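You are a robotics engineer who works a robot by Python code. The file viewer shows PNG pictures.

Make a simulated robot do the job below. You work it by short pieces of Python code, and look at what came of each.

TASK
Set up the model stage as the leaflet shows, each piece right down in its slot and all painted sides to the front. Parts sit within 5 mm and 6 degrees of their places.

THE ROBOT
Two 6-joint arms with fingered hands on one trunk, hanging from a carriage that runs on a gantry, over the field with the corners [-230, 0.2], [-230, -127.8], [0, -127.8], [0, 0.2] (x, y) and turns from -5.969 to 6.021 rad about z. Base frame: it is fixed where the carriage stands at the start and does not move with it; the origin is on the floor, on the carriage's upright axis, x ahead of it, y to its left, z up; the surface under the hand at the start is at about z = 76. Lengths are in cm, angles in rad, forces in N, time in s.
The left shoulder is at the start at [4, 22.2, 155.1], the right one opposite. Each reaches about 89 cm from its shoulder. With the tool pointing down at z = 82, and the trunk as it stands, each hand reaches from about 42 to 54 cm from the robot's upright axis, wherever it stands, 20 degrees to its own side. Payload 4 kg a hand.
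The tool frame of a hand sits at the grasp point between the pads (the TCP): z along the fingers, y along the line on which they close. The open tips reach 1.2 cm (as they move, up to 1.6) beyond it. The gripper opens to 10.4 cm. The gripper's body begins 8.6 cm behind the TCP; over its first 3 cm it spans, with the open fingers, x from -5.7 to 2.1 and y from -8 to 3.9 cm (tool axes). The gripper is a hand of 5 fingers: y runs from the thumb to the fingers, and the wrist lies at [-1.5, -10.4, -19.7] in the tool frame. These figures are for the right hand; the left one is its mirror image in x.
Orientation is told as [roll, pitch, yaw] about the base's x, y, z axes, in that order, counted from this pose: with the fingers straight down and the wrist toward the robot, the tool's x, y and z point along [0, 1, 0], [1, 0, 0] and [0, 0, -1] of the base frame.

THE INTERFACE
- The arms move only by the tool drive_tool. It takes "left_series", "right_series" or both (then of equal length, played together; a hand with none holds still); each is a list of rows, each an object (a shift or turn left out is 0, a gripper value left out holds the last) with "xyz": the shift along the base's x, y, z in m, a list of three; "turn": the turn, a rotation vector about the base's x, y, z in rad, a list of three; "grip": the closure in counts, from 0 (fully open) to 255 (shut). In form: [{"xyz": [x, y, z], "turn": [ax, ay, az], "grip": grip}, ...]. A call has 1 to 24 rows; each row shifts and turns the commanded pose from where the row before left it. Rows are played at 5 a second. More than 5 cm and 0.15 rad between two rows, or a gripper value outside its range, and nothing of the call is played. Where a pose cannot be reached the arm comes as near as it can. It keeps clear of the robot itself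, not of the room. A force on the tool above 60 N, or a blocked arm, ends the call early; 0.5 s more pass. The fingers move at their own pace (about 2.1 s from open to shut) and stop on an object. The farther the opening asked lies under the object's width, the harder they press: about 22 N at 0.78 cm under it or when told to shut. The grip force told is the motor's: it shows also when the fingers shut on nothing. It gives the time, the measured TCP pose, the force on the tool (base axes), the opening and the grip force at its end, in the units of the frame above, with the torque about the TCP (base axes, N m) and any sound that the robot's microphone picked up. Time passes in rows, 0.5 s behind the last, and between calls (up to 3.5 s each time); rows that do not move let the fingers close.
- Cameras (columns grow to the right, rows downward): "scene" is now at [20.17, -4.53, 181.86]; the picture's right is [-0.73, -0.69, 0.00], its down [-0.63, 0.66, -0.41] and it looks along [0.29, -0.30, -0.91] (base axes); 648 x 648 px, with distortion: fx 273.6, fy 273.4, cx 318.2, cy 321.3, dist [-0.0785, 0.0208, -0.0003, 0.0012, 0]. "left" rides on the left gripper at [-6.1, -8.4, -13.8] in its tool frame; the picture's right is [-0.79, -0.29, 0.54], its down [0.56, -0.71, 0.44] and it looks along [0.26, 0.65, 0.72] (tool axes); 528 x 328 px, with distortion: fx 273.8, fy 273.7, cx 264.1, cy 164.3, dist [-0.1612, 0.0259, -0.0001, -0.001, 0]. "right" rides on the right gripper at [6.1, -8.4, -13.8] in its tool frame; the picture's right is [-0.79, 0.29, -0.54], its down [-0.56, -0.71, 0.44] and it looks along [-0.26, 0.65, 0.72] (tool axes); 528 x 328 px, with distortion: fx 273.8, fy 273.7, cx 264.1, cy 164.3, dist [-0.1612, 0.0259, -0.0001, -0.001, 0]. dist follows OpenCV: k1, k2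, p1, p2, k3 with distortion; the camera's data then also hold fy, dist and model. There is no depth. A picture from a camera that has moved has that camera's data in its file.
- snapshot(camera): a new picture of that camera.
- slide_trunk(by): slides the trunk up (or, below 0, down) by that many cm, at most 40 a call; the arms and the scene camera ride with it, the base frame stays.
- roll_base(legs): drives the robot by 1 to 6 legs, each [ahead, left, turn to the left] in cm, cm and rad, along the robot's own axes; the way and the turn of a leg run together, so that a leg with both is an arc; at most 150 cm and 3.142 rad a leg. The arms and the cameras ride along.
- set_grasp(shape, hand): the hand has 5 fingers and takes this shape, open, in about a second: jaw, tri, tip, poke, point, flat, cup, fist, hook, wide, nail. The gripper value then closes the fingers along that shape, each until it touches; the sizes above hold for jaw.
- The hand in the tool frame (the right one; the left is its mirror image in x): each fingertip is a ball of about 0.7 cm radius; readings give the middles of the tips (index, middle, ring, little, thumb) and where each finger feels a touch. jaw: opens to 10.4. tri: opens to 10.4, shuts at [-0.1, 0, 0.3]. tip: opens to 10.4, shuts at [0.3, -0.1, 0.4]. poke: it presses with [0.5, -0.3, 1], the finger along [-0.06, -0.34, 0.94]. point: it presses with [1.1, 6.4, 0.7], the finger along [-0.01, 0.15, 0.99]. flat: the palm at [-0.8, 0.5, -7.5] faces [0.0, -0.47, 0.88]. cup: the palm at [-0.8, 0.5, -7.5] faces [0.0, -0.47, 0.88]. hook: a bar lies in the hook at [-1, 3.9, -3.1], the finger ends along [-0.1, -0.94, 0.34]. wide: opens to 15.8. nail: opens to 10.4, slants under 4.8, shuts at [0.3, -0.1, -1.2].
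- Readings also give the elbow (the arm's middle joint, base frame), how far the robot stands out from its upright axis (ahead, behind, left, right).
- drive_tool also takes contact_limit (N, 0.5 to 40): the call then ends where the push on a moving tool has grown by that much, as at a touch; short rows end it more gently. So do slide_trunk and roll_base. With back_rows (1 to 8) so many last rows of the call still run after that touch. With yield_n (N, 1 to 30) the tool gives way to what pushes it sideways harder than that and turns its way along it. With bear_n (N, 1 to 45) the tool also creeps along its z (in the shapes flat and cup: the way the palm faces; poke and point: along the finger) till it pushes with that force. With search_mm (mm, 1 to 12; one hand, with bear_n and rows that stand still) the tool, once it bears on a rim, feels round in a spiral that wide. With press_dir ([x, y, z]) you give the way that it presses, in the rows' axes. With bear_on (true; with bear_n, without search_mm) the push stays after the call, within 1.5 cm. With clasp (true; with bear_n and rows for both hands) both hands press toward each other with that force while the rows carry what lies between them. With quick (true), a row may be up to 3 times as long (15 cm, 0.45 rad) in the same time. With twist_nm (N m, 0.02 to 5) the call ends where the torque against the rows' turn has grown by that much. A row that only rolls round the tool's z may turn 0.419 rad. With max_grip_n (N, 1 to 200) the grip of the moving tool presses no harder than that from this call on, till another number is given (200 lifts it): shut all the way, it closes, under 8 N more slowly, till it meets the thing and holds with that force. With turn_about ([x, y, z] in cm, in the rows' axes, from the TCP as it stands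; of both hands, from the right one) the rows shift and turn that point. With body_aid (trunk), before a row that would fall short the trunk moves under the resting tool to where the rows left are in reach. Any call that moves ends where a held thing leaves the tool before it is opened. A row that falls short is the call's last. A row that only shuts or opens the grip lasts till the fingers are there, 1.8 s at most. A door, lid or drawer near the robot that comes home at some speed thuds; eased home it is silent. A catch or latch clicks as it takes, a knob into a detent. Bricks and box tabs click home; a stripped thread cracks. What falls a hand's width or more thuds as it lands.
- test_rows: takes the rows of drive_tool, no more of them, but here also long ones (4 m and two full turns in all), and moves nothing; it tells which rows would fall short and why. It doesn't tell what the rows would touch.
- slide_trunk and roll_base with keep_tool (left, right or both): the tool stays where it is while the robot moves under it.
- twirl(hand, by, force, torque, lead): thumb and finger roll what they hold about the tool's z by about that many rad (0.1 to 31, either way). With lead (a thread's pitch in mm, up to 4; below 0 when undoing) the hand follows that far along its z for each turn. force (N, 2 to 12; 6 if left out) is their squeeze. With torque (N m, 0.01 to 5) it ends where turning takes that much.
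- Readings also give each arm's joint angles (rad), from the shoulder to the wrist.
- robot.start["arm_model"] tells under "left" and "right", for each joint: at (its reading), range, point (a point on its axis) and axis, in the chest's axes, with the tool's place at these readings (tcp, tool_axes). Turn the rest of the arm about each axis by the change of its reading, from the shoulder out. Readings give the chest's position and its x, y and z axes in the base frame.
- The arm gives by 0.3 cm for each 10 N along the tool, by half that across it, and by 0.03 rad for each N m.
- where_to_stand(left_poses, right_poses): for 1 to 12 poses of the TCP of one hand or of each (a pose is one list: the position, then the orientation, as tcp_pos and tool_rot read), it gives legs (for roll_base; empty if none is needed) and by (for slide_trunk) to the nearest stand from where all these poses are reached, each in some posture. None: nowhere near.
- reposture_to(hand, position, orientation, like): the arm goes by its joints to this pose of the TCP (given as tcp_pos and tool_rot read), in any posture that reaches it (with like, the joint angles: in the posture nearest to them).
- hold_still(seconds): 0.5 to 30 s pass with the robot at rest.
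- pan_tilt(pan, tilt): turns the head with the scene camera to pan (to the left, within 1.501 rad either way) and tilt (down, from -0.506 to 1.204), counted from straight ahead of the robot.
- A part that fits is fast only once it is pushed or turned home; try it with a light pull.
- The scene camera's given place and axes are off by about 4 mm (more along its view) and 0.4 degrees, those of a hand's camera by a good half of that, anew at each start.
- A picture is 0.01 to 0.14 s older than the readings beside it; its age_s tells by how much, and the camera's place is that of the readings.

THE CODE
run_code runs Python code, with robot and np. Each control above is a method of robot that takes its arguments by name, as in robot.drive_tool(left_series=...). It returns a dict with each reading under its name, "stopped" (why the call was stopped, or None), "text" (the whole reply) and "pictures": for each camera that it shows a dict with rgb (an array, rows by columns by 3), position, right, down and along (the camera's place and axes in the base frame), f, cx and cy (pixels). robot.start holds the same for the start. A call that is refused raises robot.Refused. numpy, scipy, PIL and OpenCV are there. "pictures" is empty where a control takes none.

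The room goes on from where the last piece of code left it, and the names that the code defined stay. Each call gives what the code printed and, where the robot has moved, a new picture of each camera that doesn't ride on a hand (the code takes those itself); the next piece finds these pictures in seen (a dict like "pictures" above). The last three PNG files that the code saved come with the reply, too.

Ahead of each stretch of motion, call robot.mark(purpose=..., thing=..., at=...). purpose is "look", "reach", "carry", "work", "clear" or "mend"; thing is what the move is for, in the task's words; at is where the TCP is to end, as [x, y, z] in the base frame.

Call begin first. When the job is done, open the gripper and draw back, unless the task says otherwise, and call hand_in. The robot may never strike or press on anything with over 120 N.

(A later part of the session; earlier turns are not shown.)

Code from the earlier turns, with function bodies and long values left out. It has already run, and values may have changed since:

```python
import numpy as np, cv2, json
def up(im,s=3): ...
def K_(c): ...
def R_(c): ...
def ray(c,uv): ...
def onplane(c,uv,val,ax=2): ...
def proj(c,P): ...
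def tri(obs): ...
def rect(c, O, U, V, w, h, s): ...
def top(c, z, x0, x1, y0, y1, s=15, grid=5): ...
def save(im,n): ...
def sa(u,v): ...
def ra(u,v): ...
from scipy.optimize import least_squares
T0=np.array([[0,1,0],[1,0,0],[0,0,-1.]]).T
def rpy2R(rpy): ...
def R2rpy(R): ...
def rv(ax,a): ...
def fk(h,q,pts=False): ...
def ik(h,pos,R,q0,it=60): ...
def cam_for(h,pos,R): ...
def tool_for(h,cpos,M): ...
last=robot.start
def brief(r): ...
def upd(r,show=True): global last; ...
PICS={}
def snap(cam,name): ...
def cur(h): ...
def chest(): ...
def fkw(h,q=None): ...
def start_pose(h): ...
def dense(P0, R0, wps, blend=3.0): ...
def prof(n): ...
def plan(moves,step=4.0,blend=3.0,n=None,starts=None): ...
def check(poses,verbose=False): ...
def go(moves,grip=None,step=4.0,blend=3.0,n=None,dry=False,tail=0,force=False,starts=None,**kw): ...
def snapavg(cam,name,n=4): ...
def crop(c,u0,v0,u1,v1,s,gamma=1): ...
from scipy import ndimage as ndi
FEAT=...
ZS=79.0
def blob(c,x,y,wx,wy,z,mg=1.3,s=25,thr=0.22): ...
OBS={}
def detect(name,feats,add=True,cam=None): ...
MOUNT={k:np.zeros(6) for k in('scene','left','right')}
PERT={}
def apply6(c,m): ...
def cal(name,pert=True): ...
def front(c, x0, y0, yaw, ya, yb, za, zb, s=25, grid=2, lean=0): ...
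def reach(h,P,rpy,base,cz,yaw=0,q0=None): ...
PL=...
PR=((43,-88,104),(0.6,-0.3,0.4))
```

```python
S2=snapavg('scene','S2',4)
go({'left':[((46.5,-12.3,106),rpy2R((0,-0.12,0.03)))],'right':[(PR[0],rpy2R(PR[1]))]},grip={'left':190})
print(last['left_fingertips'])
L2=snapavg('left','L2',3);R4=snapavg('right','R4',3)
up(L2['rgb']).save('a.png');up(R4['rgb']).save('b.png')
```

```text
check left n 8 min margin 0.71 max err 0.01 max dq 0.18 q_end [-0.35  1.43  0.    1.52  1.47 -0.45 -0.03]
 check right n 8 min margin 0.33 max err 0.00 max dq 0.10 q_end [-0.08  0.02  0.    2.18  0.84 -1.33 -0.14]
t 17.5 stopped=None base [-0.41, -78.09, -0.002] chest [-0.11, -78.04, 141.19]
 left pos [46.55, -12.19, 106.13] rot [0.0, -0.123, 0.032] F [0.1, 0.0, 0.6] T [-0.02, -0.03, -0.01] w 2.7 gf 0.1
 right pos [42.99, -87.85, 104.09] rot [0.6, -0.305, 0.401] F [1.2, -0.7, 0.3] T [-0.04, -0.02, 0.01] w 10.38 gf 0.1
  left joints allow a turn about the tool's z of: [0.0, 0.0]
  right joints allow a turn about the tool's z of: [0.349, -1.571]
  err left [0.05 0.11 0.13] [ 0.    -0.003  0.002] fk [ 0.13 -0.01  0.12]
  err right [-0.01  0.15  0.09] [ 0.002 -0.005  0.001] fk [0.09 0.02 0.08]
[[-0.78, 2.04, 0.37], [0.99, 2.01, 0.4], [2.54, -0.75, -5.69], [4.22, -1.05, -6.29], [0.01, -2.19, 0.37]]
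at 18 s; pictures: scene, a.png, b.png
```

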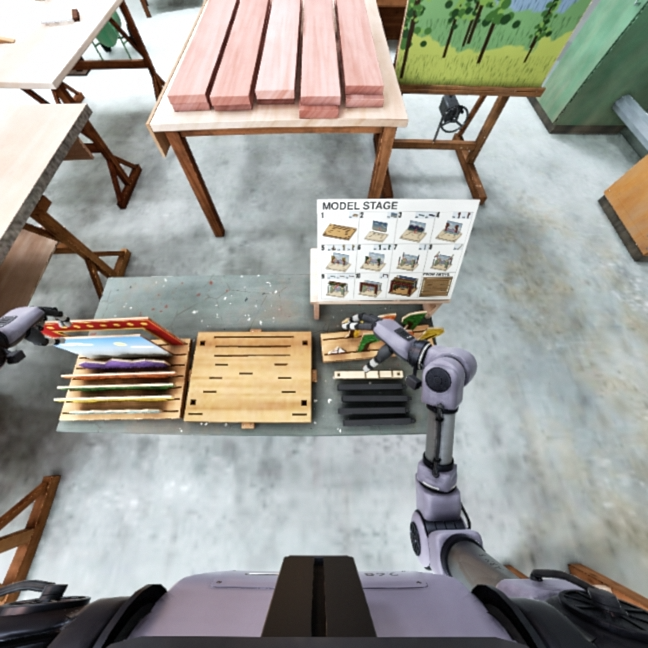

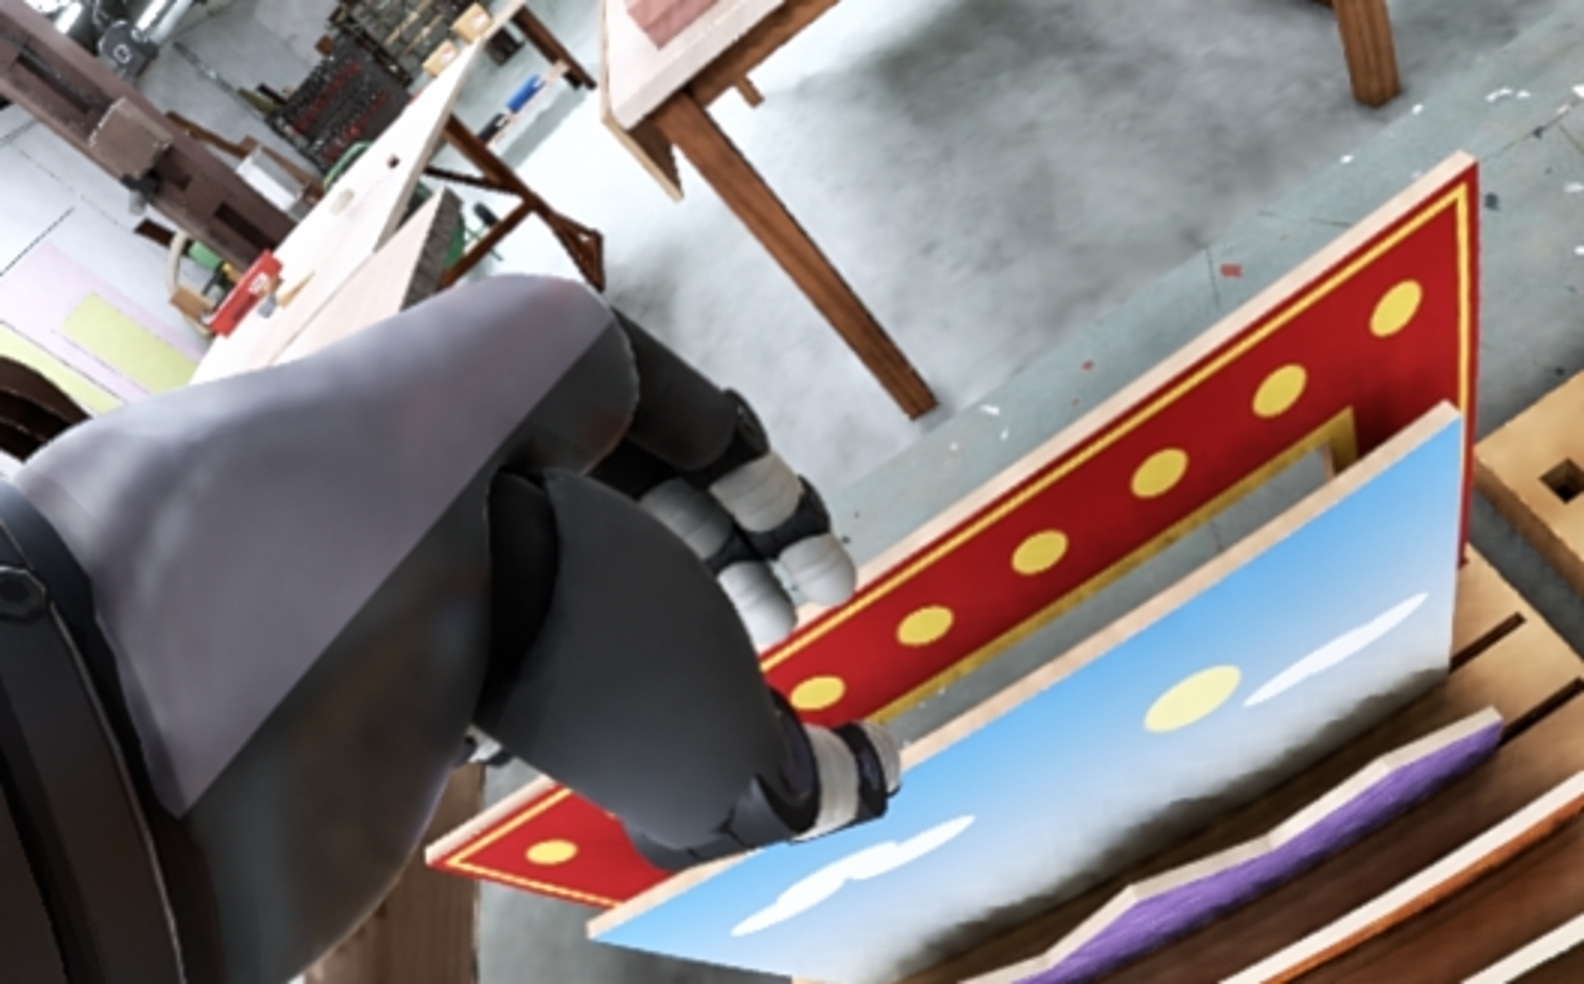

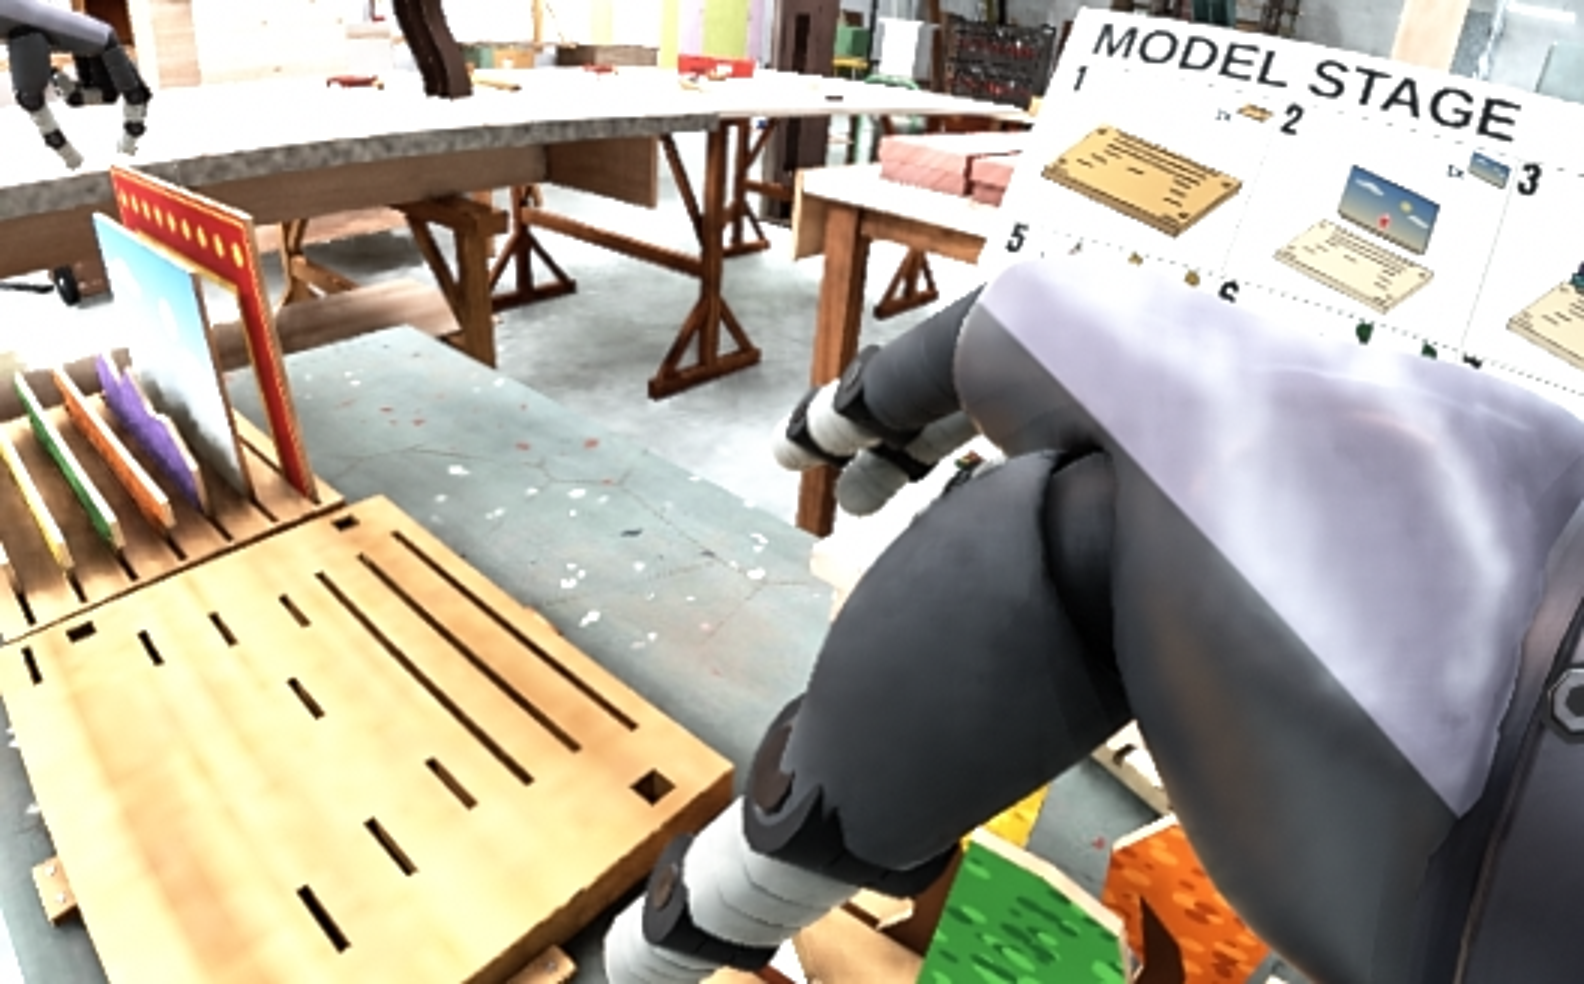

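```python
for n in ('S2','R4','L2'): detect(n,FEAT)
save(np.hstack([top(cal('L1'),76,55,86,-70,-20,16),top(cal('R4'),76,55,86,-70,-20,16)]),'a.png')
save(front(cal('R4'),46.5,-12.3,-np.pi/2+1e-3,0,0,0,0) if False else rect(cal('R4'),[36,-12.8,120],[1,0,0],[0,0,-1],22,26,40),'b.png')
```

```text
S2 hBL d 0.00 -0.00 size 2.01 1.97
S2 hBR d 0.05 -0.01 size 1.76 2.04
S2 hFL d -0.08 -0.02 size 1.91 1.88
S2 hFR d -0.11 -0.04 size 1.85 1.93
S2 sky d -0.02 -0.04 size 0.72 28.26
S2 mnt d -0.03 -0.18 size 0.78 25.75
S2 oL d -0.06 0.10 size 0.71 4.28
S2 oR d 0.15 0.02 size 0.65 4.33
S2 boat d -0.03 0.09 size 0.65 4.15
S2 yL d -0.03 0.18 size 0.70 4.38
S2 yR d -0.00 0.03 size 0.67 4.12
S2 gL d -0.09 0.04 size 0.69 4.21
S2 gR d -0.04 -0.09 size 0.63 4.30
S2 pL d 0.02 0.13 size 0.62 4.53
S2 pR d 0.08 -0.03 size 0.62 4.47
R4 hBL d -0.66 0.21 size 1.86 2.02
R4 hBR d -0.67 0.12 size 1.91 1.90
R4 hFL d -0.76 0.23 size 1.82 1.84
R4 sky d -0.72 0.11 size 0.57 27.92
R4 mnt d -0.74 -0.05 size 0.58 25.81
R4 wat d -0.68 -0.12 size 0.55 26.11
R4 oL d -0.71 0.23 size 0.53 4.28
R4 oR d -0.74 0.22 size 0.54 4.38
R4 boat d -0.75 0.23 size 0.54 4.25
R4 yL d -0.74 0.32 size 0.52 4.23
R4 yR d -0.79 0.22 size 0.55 4.30
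R4 gL d -0.77 0.28 size 0.53 4.27
R4 gR d -0.83 0.16 size 0.57 4.39
R4 pL d -0.67 0.38 size 0.53 4.41
at 18 s; pictures: a.png, b.png
```

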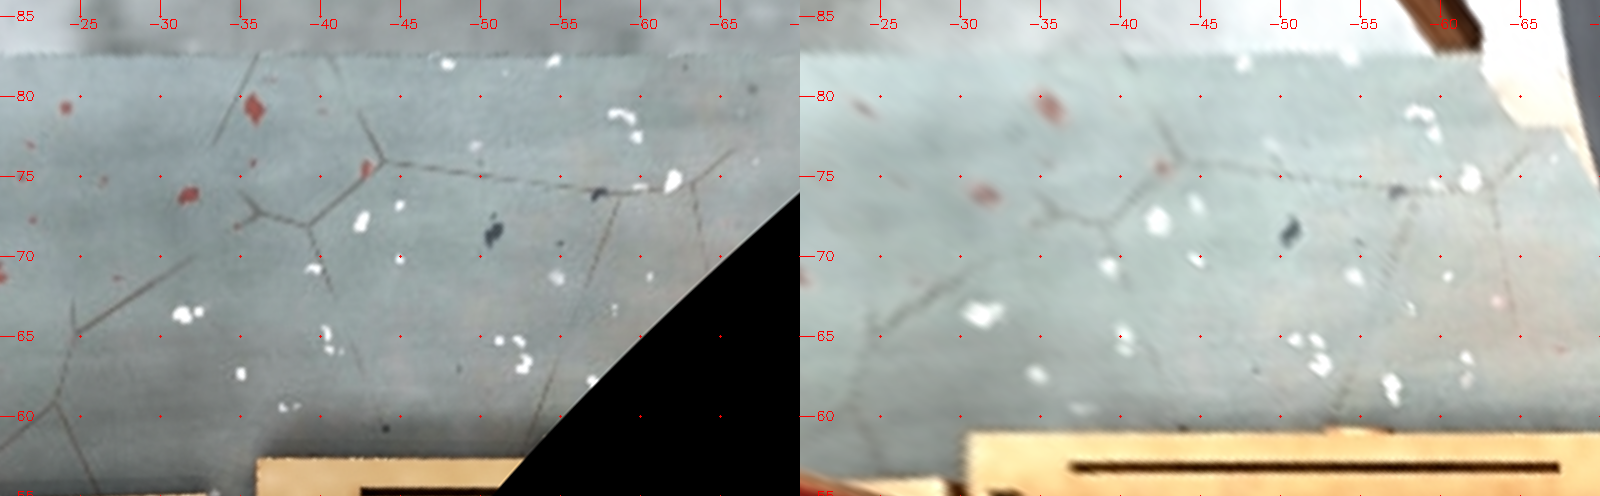

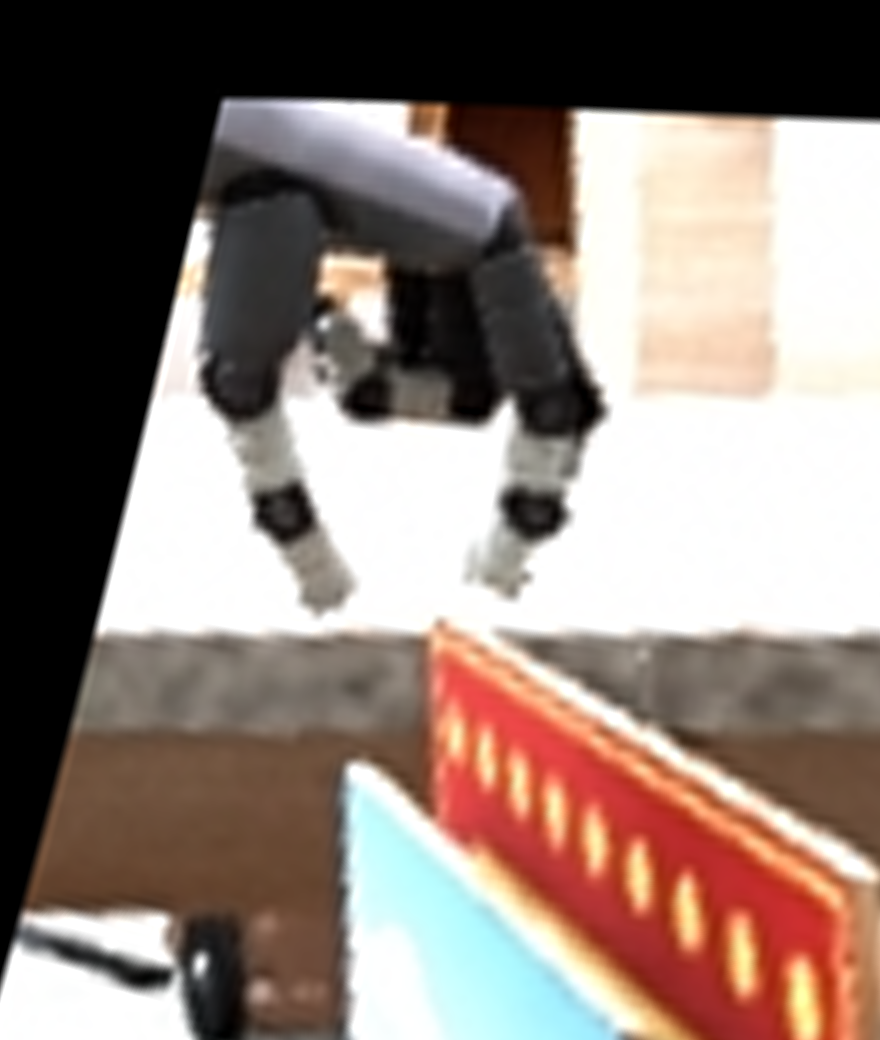

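```python
SPL={'s1':(62.7,-35.05),'s2':(72.2,-42.55),'s3':(69.3,-39.6),'s4':(74.7,-62.05),'s5':(69.8,-44.95),'s6':(73.2,-44.95),'s7':(66.35,-31.6),'s8':(68.7,-54.8),'s9':(82.0,-48.0),
     'r1':(73.8,-31.8),'r2':(79.25,-35.9),'d1':(71.4,-50.85)}
def splat(c,x,y,kind,z=76,mg=1.6,s=20):
    im=rect(c,[x+mg,y+mg,z],[0,-1,0],[-1,0,0],2*mg,2*mg,s).astype(float)
    g={'s':im.mean(2),'r':im[...,0]-im[...,1],'d':-im.mean(2)}[kind]
    bg=np.median(g);pk=g.max()
    if pk-bg<25 or im.min()<1:return None
    w=np.clip((g-bg)/(pk-bg)-0.3,0,None);lab,n=ndi.label(w>0);k=lab.flat[np.argmax(g)];w=w*(lab==k)
    if w[0].any() or w[-1].any() or w[:,0].any() or w[:,-1].any():return None
    j,i=ndi.center_of_mass(w);return x+mg-j/s,y+mg-i/s
def detect_spl(name):
    c=cal(name)
    for f,(x,y) in SPL.items():
        uv=proj(c,[x,y,76]);H,W=c['rgb'].shape[:2]
        if uv.min()<8 or uv[0]>W-8 or uv[1]>H-8:continue
        b=splat(c,x,y,f[0])
        if b and np.hypot(b[0]-x,b[1]-y)<1.0:
            OBS[(name,f)]=proj(c,[b[0],b[1],76]);print(name,f,'%.2f %.2f'%(b[0]-x,b[1]-y),end='; ')
    print()
for n in ('L1','R4','R0','L2','S2','S1'):detect_spl(n)
PTS={}
def bundle(verbose=True):
    global ZS
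    names=sorted({k[0] for k in OBS});fs=sorted({k[1] for k in OBS})
    x0=[MOUNT[k] for k in('scene','left','right')]+[PERT.get(n,np.zeros(6)) for n in names]
    def init(f):
        if f in FEAT:return np.array([FEAT[f][0],FEAT[f][1],ZS])
        if f in SPL:return np.array([*SPL[f],76.])
        return PTS[f]
    x0=np.r_[np.concatenate(x0),np.concatenate([init(f) for f in fs]),ZS,76.]
    o=18+6*len(names)
    byn={n:[(fs.index(k[1]),v) for k,v in OBS.items() if k[0]==n] for n in names}
    isF=np.array([f in FEAT for f in fs]);isS=np.array([f in SPL for f in fs])
    def res(x,det=False):
        Mn=dict(zip(('scene','left','right'),x[:18].reshape(3,6)));P=x[o:-2].reshape(-1,3);r=[];D={}
        for i,n in enumerate(names):
            pe=x[18+6*i:24+6*i];c=apply6(PICS[n],Mn[PICS[n]['cam']]+pe)
            e=proj(c,P[[a for a,_ in byn[n]]]).reshape(-1,2)-np.array([v for _,v in byn[n]]);D[n]=e
            r+=[(e/0.35).ravel(),pe/np.r_[[0.08]*3,[0.0012]*3]]
        r+=[Mn['scene']/np.r_[.3,.3,.5,[0.006]*3],Mn['left']/np.r_[.17,.17,.28,[0.0035]*3],Mn['right']/np.r_[.17,.17,.28,[0.0035]*3]]
        r+=[(P[isF,2]-x[-2])/0.005,(P[isS,2]-x[-1])/0.005,[(x[-1]-76)/0.3]]
        return D if det else np.concatenate(r)
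    s=least_squares(res,x0,loss='soft_l1',f_scale=2,x_scale='jac');x=s.x
    for i,k in enumerate(('scene','left','right')):MOUNT[k]=x[6*i:6*i+6]
    for i,n in enumerate(names):PERT[n]=x[18+6*i:24+6*i]
    P=x[o:-2].reshape(-1,3);ZS=x[-2]
    for f,q in zip(fs,P):
        if f in FEAT:FEAT[f]=(q[0],q[1])+FEAT[f][2:]
        elif f in SPL:SPL[f]=(q[0],q[1])
        else:PTS[f]=q
    if verbose:
        print('ZS %.2f table %.2f'%(x[-2],x[-1]))
        for k in MOUNT:print(k,MOUNT[k][:3].round(2),MOUNT[k][3:].round(4))
        for n,e in res(x,True).items():print(n,len(e),'rms %.2f max %.2f'%(np.sqrt((e**2).mean()),np.abs(e).max()),PERT[n][:3].round(2),PERT[n][3:].round(4))
        print({f:tuple(np.round(v[:2],2).tolist()) for f,v in FEAT.items()})
        for f in fs:
            if f in PTS:print(f,PTS[f].round(2))
for k in [('S1','sky'),('S1','mnt')]:OBS.pop(k)
bundle()
```

```text
L1 s1 -0.03 0.00; L1 s2 -0.05 -0.05; L1 s3 -0.05 -0.02; L1 s4 0.03 0.01; L1 s5 -0.00 0.00; L1 s6 -0.02 -0.00; L1 s7 0.04 -0.02; L1 s8 -0.06 -0.04; L1 s9 0.01 0.05; L1 r1 0.02 0.01; L1 r2 -0.02 0.04; L1 d1 0.02 0.02; 
R4 s1 -0.09 0.22; R4 s2 -0.01 0.19; R4 s3 0.07 0.32; R4 s4 0.14 0.15; R4 s5 -0.02 0.19; R4 s6 -0.02 0.17; R4 s7 0.04 0.19; R4 s8 0.02 0.14; R4 r1 0.06 0.27; R4 r2 0.06 0.31; R4 d1 0.08 0.20; 
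R0 s1 0.19 0.64; R0 s2 0.38 0.55; R0 s3 0.27 0.67; R0 s5 0.37 0.55; R0 s6 0.35 0.63; R0 s7 0.31 0.66; R0 s9 0.55 0.56; R0 r1 0.34 0.73; R0 r2 0.41 0.69; 
L2 s9 0.05 -0.06; L2 r2 0.02 -0.05; 
S2 s1 0.65 0.36; S2 s2 0.69 0.30; S2 s3 0.69 0.33; S2 s4 0.84 0.17; S2 s5 0.75 0.29; S2 s6 0.78 0.31; S2 s7 0.73 0.43; S2 s8 0.71 0.20; S2 s9 0.79 0.34; 
S1 s1 0.65 0.22; S1 s2 0.71 0.17; S1 s3 0.74 0.31; S1 s5 0.80 0.18; S1 s6 0.69 0.17; S1 s7 0.74 0.40; S1 s8 0.72 0.10; S1 s9 0.85 0.26; 
ZS 79.09 table 75.87
scene [-0.08  0.3  -0.07] [ 0.0027 -0.0006 -0.0019]
left [-0.2   0.04  0.03] [ 0.0008  0.0026 -0.0002]
right [0.19 0.11 0.25] [ 0.0007  0.0019 -0.0009]
L1 13 rms 0.06 max 0.20 [-0.02 -0.02 -0.02] [-0.0003 -0.      0.0002]
L2 2 rms 0.07 max 0.10 [-0.02  0.03  0.02] [ 0.0004  0.0003 -0.0002]
R0 17 rms 0.08 max 0.20 [0.03 0.08 0.04] [ 0.0012 -0.0004 -0.0002]
R1 1 rms 0.09 max 0.12 [-0.03 -0.   -0.03] [-0.0002  0.0005  0.0001]
R4 25 rms 0.08 max 0.22 [ 0.04 -0.05  0.01] [-0.0009  0.0001 -0.    ]
S0 9 rms 0.13 max 0.30 [-0.01  0.01 -0.  ] [ 0.0001  0.0001 -0.    ]
S1 21 rms 0.11 max 0.29 [-0.01  0.   -0.  ] [-0.0001  0.0001 -0.    ]
S2 24 rms 0.09 max 0.36 [0.01 0.01 0.01] [ 0.0001 -0.0003 -0.    ]
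{'hBL': (52.85, -37.87), 'hBR': (52.82, -73.53), 'hFL': (32.82, -37.84), 'hFR': (32.73, -73.46), 'sky': (55.08, -55.76), 'mnt': (51.67, -55.9), 'wat': (48.34, -55.99), 'oL': (45.23, -45.63), 'oR': (45.24, -65.67), 'boat': (42.23, -54.16), 'yL': (40.73, -44.23), 'yR': (40.7, -67.06), 'gL': (36.22, -42.84), 'gR': (36.2, -68.53), 'pL': (29.22, -39.17), 'pR': (29.21, -72.21)}
at 18 s; pictures: none, as the robot has not moved
```

```python
def sample(c,P):
    sh=P.shape[:-1];uv=proj(c,P.reshape(-1,3)).reshape(-1,2)
    im=c['rgb'].astype(np.float32)
    return np.stack([ndi.map_coordinates(im[...,k],[uv[:,1],uv[:,0]],order=3,mode='nearest') for k in range(3)],-1).reshape(sh+(3,))
def edges(c,A,B,D,rng=1.0,k=1,thr=0.25,show=True,lab=''):
    A,B,D=[np.array(v,float) for v in(A,B,D)];off=np.arange(-rng,rng+1e-6,0.02);out=[]
    for i in range(k):
        t=np.linspace(i/k,(i+1)/k,25);P=A+(B-A)*t[:,None,None]+off[None,:,None]*D
        pr=sample(c,P).mean(0);g=np.linalg.norm(np.gradient(pr,axis=0),axis=1)
        pk=[j for j in range(2,len(g)-2) if g[j]>=g[j-1] and g[j]>g[j+1] and g[j]>thr*g.max()]
        o=[]
        for j in pk:
            d=0.5*(g[j-1]-g[j+1])/(g[j-1]-2*g[j]+g[j+1]);o.append((off[j]+0.02*d,g[j],pr[max(j-8,0)],pr[min(j+8,len(g)-1)]))
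        out.append(o)
        if show:print(lab,(A+(B-A)*(i+.5)/k).round(1),' | '.join('%.2f (%.0f) %s>%s'%(a,b,'%d,%d,%d'%tuple(u),'%d,%d,%d'%tuple(v)) for a,b,u,v in o))
    return out
def u3(u,v): return ((u+.5)/3-.5,(v+.5)/3-.5)
for nm,o in {'sky TR front':[('L2',(1460,416)),('R0',(438,163)),('R4',(192,272))],'sky TL front':[('L2',(589,938)),('R4',(92,216))],
   'pro TR front':[('L2',(1477,163)),('R0',(597,110)),('R4',(243,223))],'pro TL front':[('L2',(428,866)),('R4',(111,168))]}.items():
    print(nm,tri([(cal(n),u3(*uv)) for n,uv in o]))
for z in (97.5,98.0):
  for n in ('L2','R0','R4'):
    edges(cal(n),[48.5+.03*(-12.6+17),-17,z],[48.5+.03*(-12.6+26),-26,z],[1,0,0],1.2,lab=n)
```

```text
sky TR front (array([ 48.35479661, -27.92787272,  98.03689869]), [array([-1.4, -0.9]), array([0.5, 0.4]), array([-0.6,  0.2])])
sky TL front (array([47.18742409,  3.45334523, 97.710655  ]), [array([0.2, 0.5]), array([ 0.2, -0.1])])
pro TR front (array([ 51.7310873 , -31.7900623 , 101.90433928]), [array([-0.8,  1.1]), array([0.2, 1.4]), array([ 0. , -0.8])])
pro TL front (array([ 50.69618293,   8.17679467, 101.35963769]), [array([0.1, 0.2]), array([ 0.1, -0.1])])
L2 [ 48.8 -21.5  97.5] -0.49 (11) 119,179,227>217,198,180 | 0.17 (21) 224,200,176>103,98,91
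R0 [ 48.8 -21.5  97.5] -0.17 (10) 134,193,234>240,244,236 | 0.54 (22) 256,242,202>134,100,41 | 1.12 (10) 148,103,48>99,35,7
R4 [ 48.8 -21.5  97.5] -0.22 (4) 179,228,238>233,246,243 | 0.63 (5) 253,237,188>234,186,125 | 1.12 (7) 213,151,95>172,94,51
L2 [ 48.8 -21.5  98. ] -0.76 (11) 118,180,229>216,198,181 | -0.11 (22) 223,200,176>99,94,87 | 1.01 (6) 122,117,105>139,106,44
R0 [ 48.8 -21.5  98. ] -0.69 (10) 133,193,235>239,244,236 | -0.00 (23) 256,242,202>132,98,39 | 0.55 (10) 148,104,48>88,17,0
R4 [ 48.8 -21.5  98. ] -0.75 (4) 177,229,237>234,251,249 | 0.58 (7) 215,152,98>163,77,42
at 18 s; pictures: none, as the robot has not moved
```

```python
for z in (101.4,101.9):
  for n in ('L2','R0','R4'):
    edges(cal(n),[52.2,-25.5,z],[52.35,-30.5,z],[1,0,0],1.2,lab=n)
for z in (78.2,78.6):
 for n in ('R0','R4','L2'):
  for x in (48.9,45.1,41.3,33.7,29.9):
    if n=='L2' and x<44:continue
    edges(cal(n),[x,-29.8,z],[x+.06,-31.6,z],[1,0,0],0.8,lab=n,thr=.5)
edges(cal('L2'),[47.5,1,97.8],[47.65,-2,97.8],[1,0,0],1.2)
edges(cal('L2'),[48.1,-12,97.8],[48.65,-27,97.8],[1,0,0],1.0,k=3)
save(np.hstack([front(cal('L2'),48.13-.28,-12.2,0.037,6,-34,74,104,20),front(cal('R4'),48.13-.28,-12.2,0.037,6,-34,74,104,20)]),'a.png')
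```

```text
L2 [ 52.3 -28.  101.4] -0.74 (27) 147,28,14>252,203,120 | -0.47 (28) 254,206,122>132,26,10 | -0.12 (32) 132,28,14>250,224,207 | 0.56 (12) 238,223,209>155,164,164
R0 [ 52.3 -28.  101.4] -0.75 (19) 165,46,12>258,223,133 | -0.28 (19) 259,225,135>159,49,10 | 0.29 (23) 158,51,37>261,245,233 | 1.10 (8) 254,254,248>208,208,203
R4 [ 52.3 -28.  101.4] -0.81 (8) 204,80,45>252,168,115 | -0.25 (8) 255,180,124>197,109,64 | 0.32 (8) 190,117,83>222,191,168
L2 [ 52.3 -28.  101.9] -1.16 (28) 172,86,39>250,202,118 | -0.90 (27) 251,201,118>132,27,10 | -0.56 (32) 132,27,12>251,224,208 | 0.11 (12) 239,224,209>156,165,165
R0 [ 52.3 -28.  101.9] -0.99 (19) 256,227,136>159,51,11 | -0.43 (24) 150,44,29>258,238,227 | 0.36 (7) 255,255,249>207,209,205
R4 [ 52.3 -28.  101.9] -0.98 (8) 248,164,112>191,98,54 | -0.41 (12) 195,116,83>255,229,209 | 0.44 (12) 233,220,205>142,117,97
R0 [ 48.9 -30.7  78.2] -0.21 (26) 249,212,165>70,34,6 | 0.38 (22) 74,34,6>234,185,140
R0 [ 45.1 -30.7  78.2] -0.20 (18) 185,142,103>43,16,0 | 0.40 (20) 59,30,8>217,172,127
R0 [ 41.3 -30.7  78.2] -0.22 (17) 173,129,93>50,18,0 | 0.39 (19) 54,23,4>199,152,112
R0 [ 33.7 -30.7  78.2] -0.21 (41) 260,239,189>37,12,-5 | 0.39 (22) 113,75,37>254,233,117
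R0 [ 29.9 -30.7  78.2] -0.21 (46) 259,260,212>18,5,-1 | 0.38 (32) 78,52,27>258,252,202
R4 [ 48.9 -30.7  78.2] -0.17 (17) 224,181,137>89,48,15 | 0.39 (15) 97,53,21>220,170,130
R4 [ 45.1 -30.7  78.2] -0.18 (15) 196,150,113>67,32,10 | 0.39 (15) 60,26,4>181,137,103
R4 [ 41.3 -30.7  78.2] -0.18 (15) 180,137,102>53,23,6 | 0.46 (13) 65,32,12>181,134,101
R4 [ 33.7 -30.7  78.2] -0.17 (29) 249,239,198>42,22,3 | 0.39 (21) 49,23,5>216,183,141
R4 [ 29.9 -30.7  78.2] -0.14 (33) 258,256,219>32,20,5 | 0.39 (31) 37,24,8>255,250,214
L2 [ 48.9 -30.7  78.2] -0.22 (29) 214,180,140>43,17,0 | 0.36 (23) 53,23,4>198,159,122
L2 [ 45.1 -30.7  78.2] -0.23 (20) 159,121,89>21,4,0 | 0.36 (21) 44,22,6>184,147,110
R0 [ 48.9 -30.7  78.6] -0.44 (26) 250,212,165>71,35,6 | 0.14 (22) 72,33,6>233,183,139
R0 [ 45.1 -30.7  78.6] -0.40 (18) 185,141,103>42,15,0 | 0.19 (20) 59,30,8>217,171,127
R0 [ 41.3 -30.7  78.6] -0.38 (17) 171,127,92>48,17,0 | 0.23 (20) 50,19,2>196,149,110
R0 [ 33.7 -30.7  78.6] -0.30 (42) 260,238,188>37,11,-4 | 0.29 (22) 114,76,37>256,236,116
R0 [ 29.9 -30.7  78.6] -0.27 (46) 260,261,214>13,1,-2 | 0.32 (32) 78,51,26>258,252,202
R4 [ 48.9 -30.7  78.6] -0.38 (16) 219,174,133>84,45,15 | 0.20 (13) 91,51,21>205,157,120
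R4 [ 45.1 -30.7  78.6] -0.33 (15) 179,135,102>62,28,8 | 0.25 (11) 61,28,6>157,116,85
R4 [ 41.3 -30.7  78.6] -0.29 (12) 151,112,82>45,18,4 | 0.32 (10) 51,22,8>146,104,79
R4 [ 33.7 -30.7  78.6] -0.22 (27) 251,229,183>58,34,9 | 0.36 (17) 50,24,4>184,147,112
R4 [ 29.9 -30.7  78.6] -0.14 (32) 257,252,213>35,22,6 | 0.41 (29) 32,17,4>249,232,192
L2 [ 48.9 -30.7  78.6] -0.33 (29) 216,183,142>44,18,0 | 0.24 (23) 54,24,5>201,162,124
L2 [ 45.1 -30.7  78.6] -0.31 (20) 159,122,90>19,2,-1 | 0.28 (22) 45,22,6>186,149,111
 [47.6 -0.5 97.8] -0.27 (9) 146,203,242>235,227,219 | 0.40 (26) 248,225,207>118,51,49
 [ 48.2 -14.5  97.8] -0.35 (10) 124,186,233>219,201,186 | 0.31 (21) 229,205,183>109,109,104
 [ 48.4 -19.5  97.8] -0.34 (12) 116,180,229>217,198,183 | 0.31 (20) 226,203,179>111,113,109
 [ 48.6 -24.5  97.8] -0.33 (12) 119,182,231>215,199,182 | 0.33 (28) 224,199,174>87,63,53
at 18 s; pictures: a.png
```

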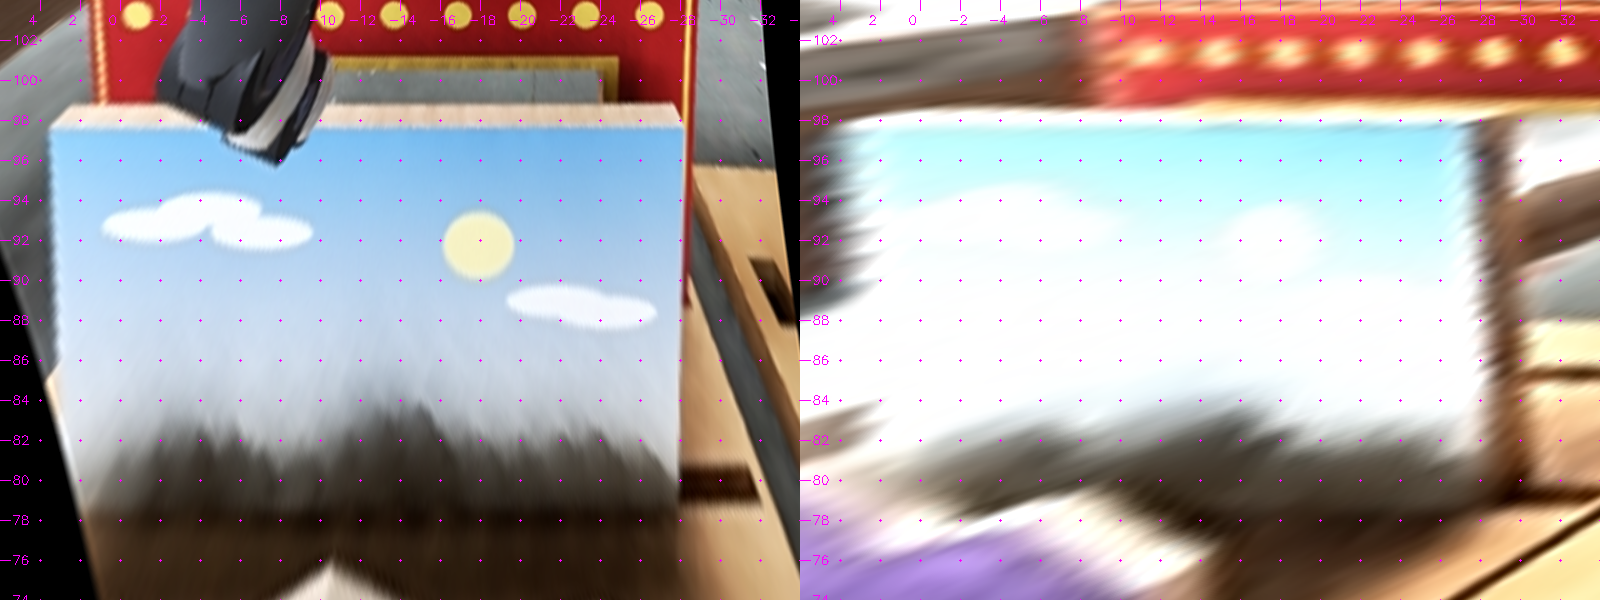

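```python
def g4w(w): return int(round(255*(1-w/10.5)))
robot.mark(purpose='reach',thing='sky backdrop',at=[47.75,-12.25,97.3])
Rg=rpy2R((0,-0.25,0.037))
go({'left':[((46.9,-12.25,101.0),Rg),((47.65,-12.25,99.5),Rg),((47.75,-12.25,97.3),Rg)]},grip={'left':g4w(1.8)},step=1.6,blend=0.7,contact_limit=5)
print(last['left_fingertips'])
L3=snapavg('left','L3',2);R5=snapavg('right','R5',3)
up(L3['rgb']).save('a.png');save(rect(cal('R5'),[36,-12.8,112],[1,0,0],[0,0,-1],22,22,40),'b.png')
```

```text
check left n 8 min margin 0.81 max err 0.00 max dq 0.07 q_end [-0.08  1.04  0.    1.32  1.37 -0.49 -0.38]
t 21.6 stopped=None base [-0.41, -78.09, -0.002] chest [-0.11, -78.03, 141.19]
 left pos [47.74, -12.54, 97.29] rot [0.0, -0.243, 0.029] F [-0.5, 0.0, -0.4] T [0.0, -0.02, 0.0] w 1.95 gf 0.0
 right pos [43.03, -87.88, 104.1] rot [0.598, -0.304, 0.402] F [0.6, 0.5, 0.7] T [-0.03, -0.01, -0.01] w 10.38 gf 0.0
  left joints allow a turn about the tool's z of: [0.698, 0.0]
  err left [-0.01 -0.29 -0.01] [-0.     0.007 -0.008] fk [ 0.11 -0.2   0.04]
[[-0.68, 1.61, 0.38], [0.94, 1.61, 0.42], [2.58, -0.71, -5.52], [4.22, -1.05, -6.29], [0.01, -1.75, 0.31]]
at 22 s; pictures: scene, a.png, b.png
```

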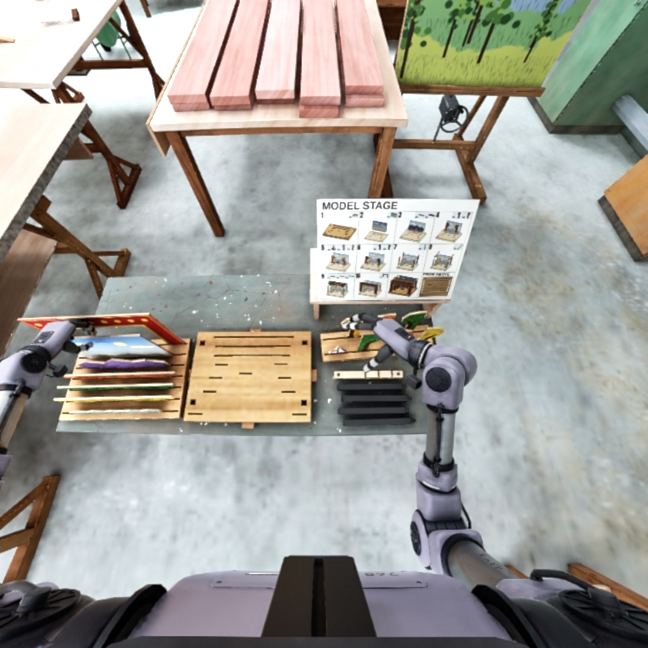

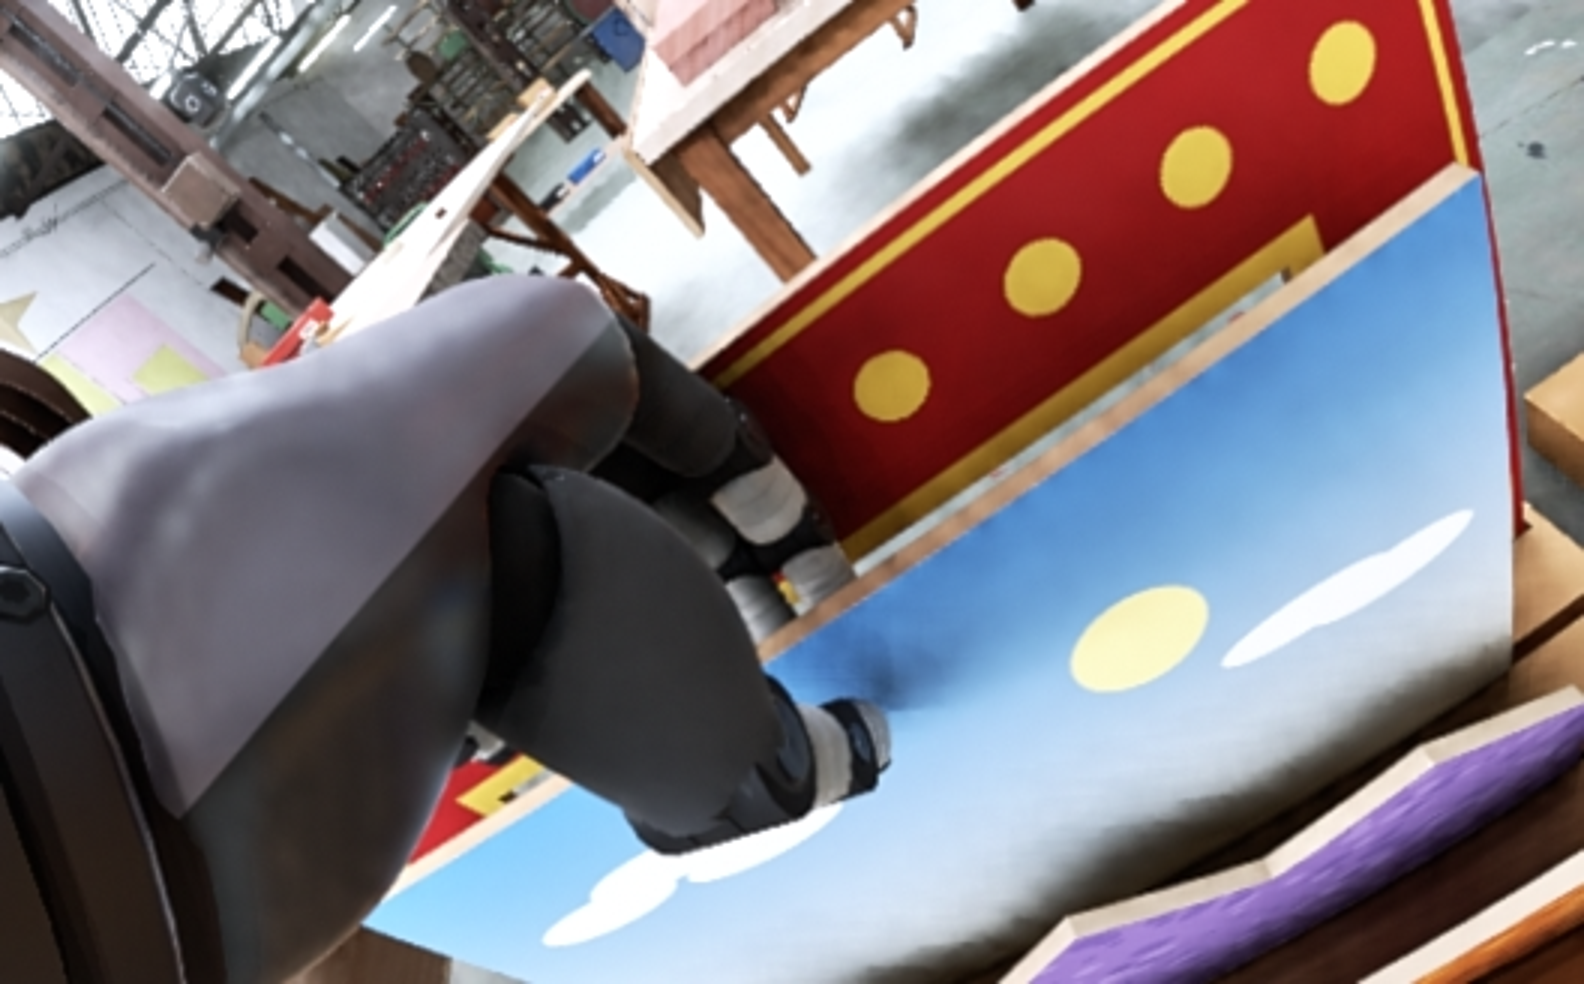

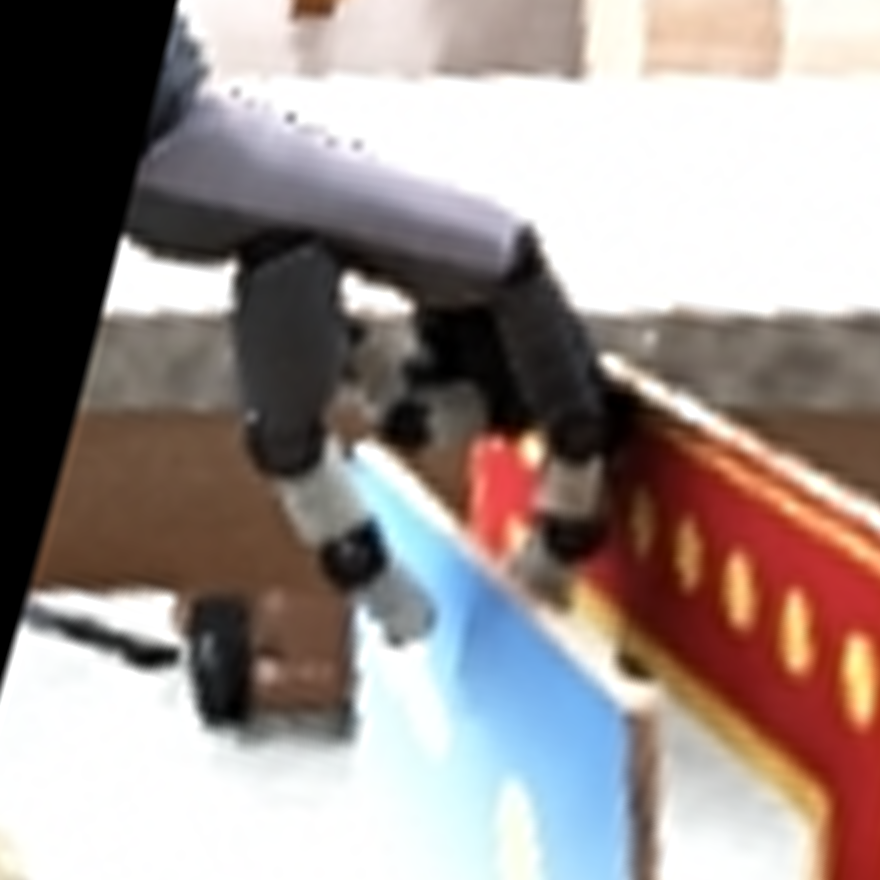

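```python
def rel(h,steps,show=True,**kw):
    rows=[]
    for s_ in steps:
        r_={'xyz':(np.array(s_.get('d',(0,0,0)),float)/100).tolist()}
        if 't' in s_:r_['turn']=[float(v) for v in s_['t']]
        if 'g' in s_:r_['grip']=int(s_['g'])
        rows.append(r_)
    r_=robot.drive_tool(**{h+'_series':rows},**kw);upd(r_,False)
    if show:
        print('t %.1f stop=%s'%(r_['t'],r_['stopped']),h,r_[h+'_tcp_pos'],r_[h+'_tool_rot'],'F',r_[h+'_ft_force'],'T',r_[h+'_wrist_torque'],'w',r_[h+'_gripper_width'],'gf',r_[h+'_gripper_force'])
        for k in r_:
            if k not in robot.start and k!='pictures' and 'joints allow' not in k: print('   ',k,r_[k])
    return r_
rel('left',[{'g':255}])
print(last['left_fingertips'])
L4=snapavg('left','L4',2);up(L4['rgb']).save('a.png')
edges(cal('L4'),[48.1,-17,98.15],[48.45,-26,98.15],[1,0,0],1.0,k=2)
edges(cal('L4'),[47.5,-1,98.15],[47.57,-3,98.15],[1,0,0],1.0,k=1)
edges(cal('L4'),[52,-17,102.15],[52.3,-25,102.15],[1,0,0],1.5,k=1);
```

```text
t 23.9 stop=None left [47.79, -12.39, 97.19] [-0.002, -0.243, 0.029] F [0.1, 0.0, -0.3] T [-0.02, 0.03, 0.01] w 0.07 gf 22.4
    left_mean force [-0.09, -0.14, -0.04]
    left_touch [[-0.65, 0.34, 0.24], [1.04, 0.21, 0.29], None, None, [0.1, -0.37, 0.28]]
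    right_mean force [0.12, -0.03, 0.13]
[[-0.63, 0.68, 0.39], [1.01, 0.66, 0.39], [2.75, -0.48, -6.5], [4.23, -0.75, -7.01], [0.13, -0.81, 0.2]]
 [ 48.2 -19.2  98.2] -0.47 (19) 81,134,200>213,185,161 | 0.15 (9) 222,191,161>154,163,161 | 0.77 (16) 158,163,159>144,104,39
 [ 48.4 -23.8  98.2] -0.47 (25) 95,155,219>248,230,208 | 0.18 (30) 251,232,206>140,106,90
 [47.5 -2.  98.2] -0.49 (12) 151,218,246>250,253,243 | 0.21 (29) 255,250,232>187,63,50
 [ 52.2 -21.  102.2] -1.22 (20) 154,41,21>249,211,112 | -0.55 (19) 250,211,113>158,46,22 | 0.43 (23) 153,43,39>255,229,214 | 1.10 (12) 252,244,232>163,165,161
at 24 s; pictures: scene, a.png
```

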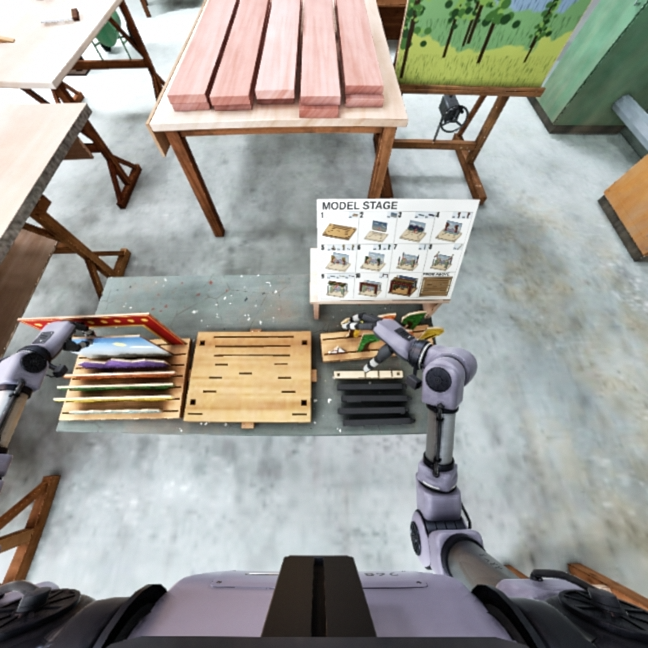

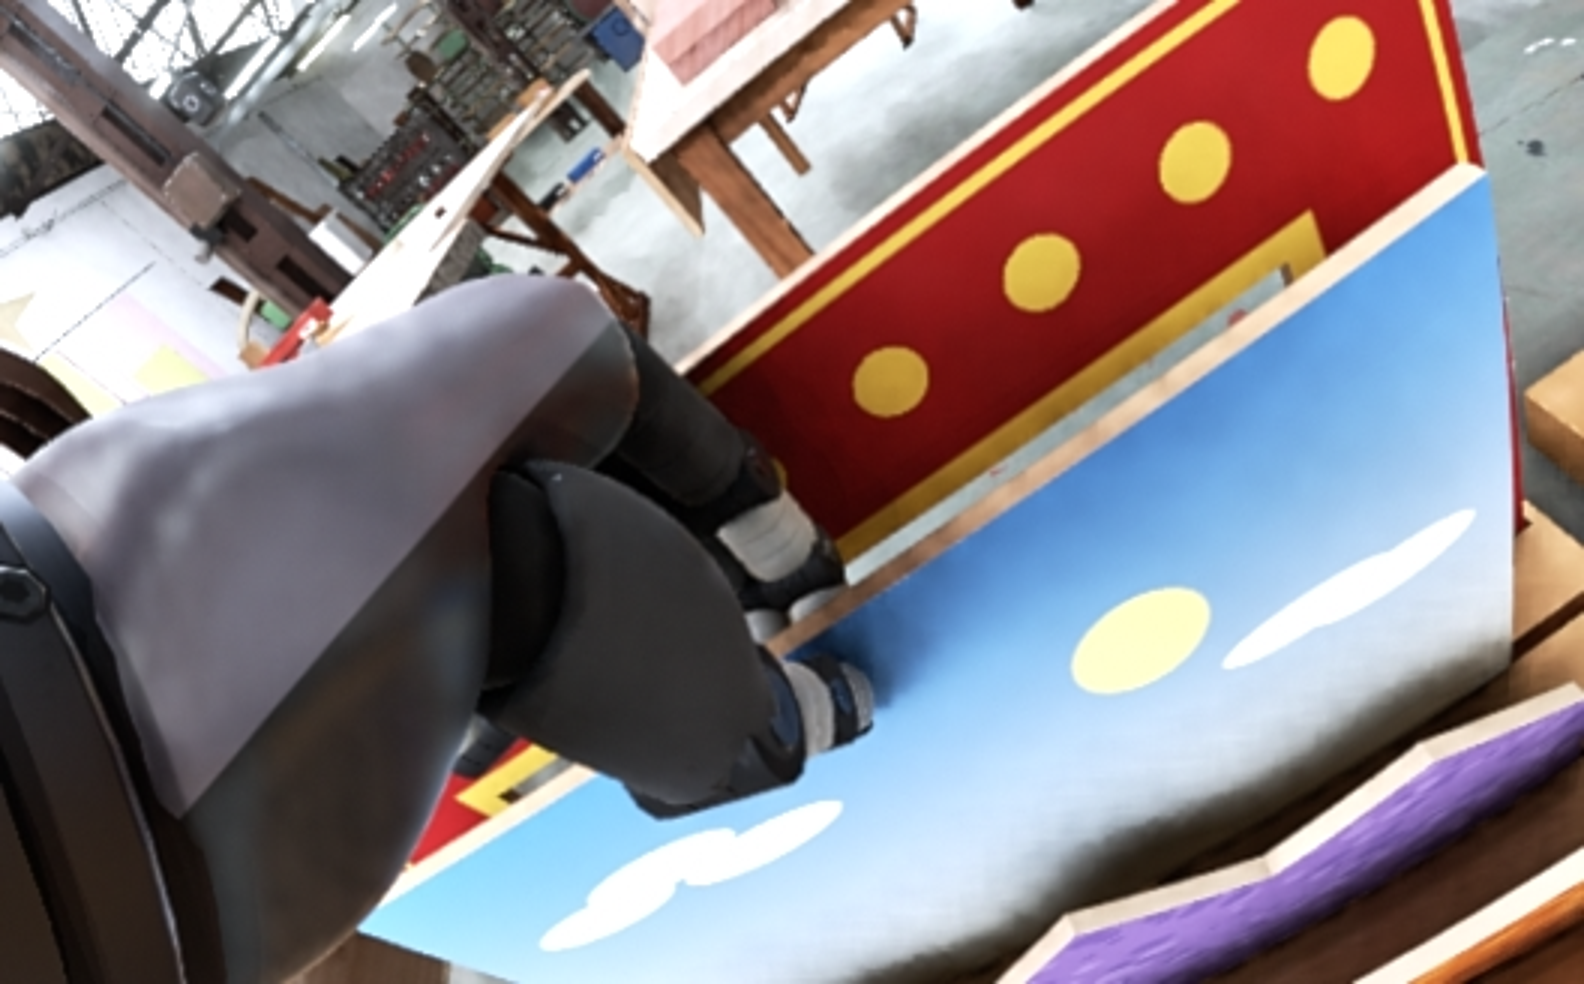

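```python
robot.mark(purpose='carry',thing='sky backdrop',at=[55.1,-55.75,98.2])
ty=lambda a:(rv([0,0,1],0.037)@np.array([0,a,0])).tolist()
rel('left',[{'d':(0,0,0.2),'t':ty(0.04)},{'d':(0,0,0.4),'t':ty(0.06)},{'d':(0,0,0.6),'t':ty(0.05)},{'d':(0,0,0.9)},{'d':(0,0,1.2)},{'d':(0,0,1.2)},{'d':(0,0,0.6)}])
L5=snapavg('left','L5',2);R6=snapavg('right','R6',3);up(L5['rgb']).save('a.png');save(crop(R6,0,0,160,200,6),'b.png')
```

```text
t 25.8 stop=None left [47.89, -12.42, 102.4] [0.003, -0.102, 0.034] F [0.6, 0.1, -1.1] T [0.02, 0.04, 0.02] w 0.03 gf 22.2
    left_touch [[-0.61, 0.23, 0.34], [1.08, 0.04, 0.3], None, None, [0.02, -0.41, 0.3]]
at 26 s; pictures: scene, a.png, b.png
```

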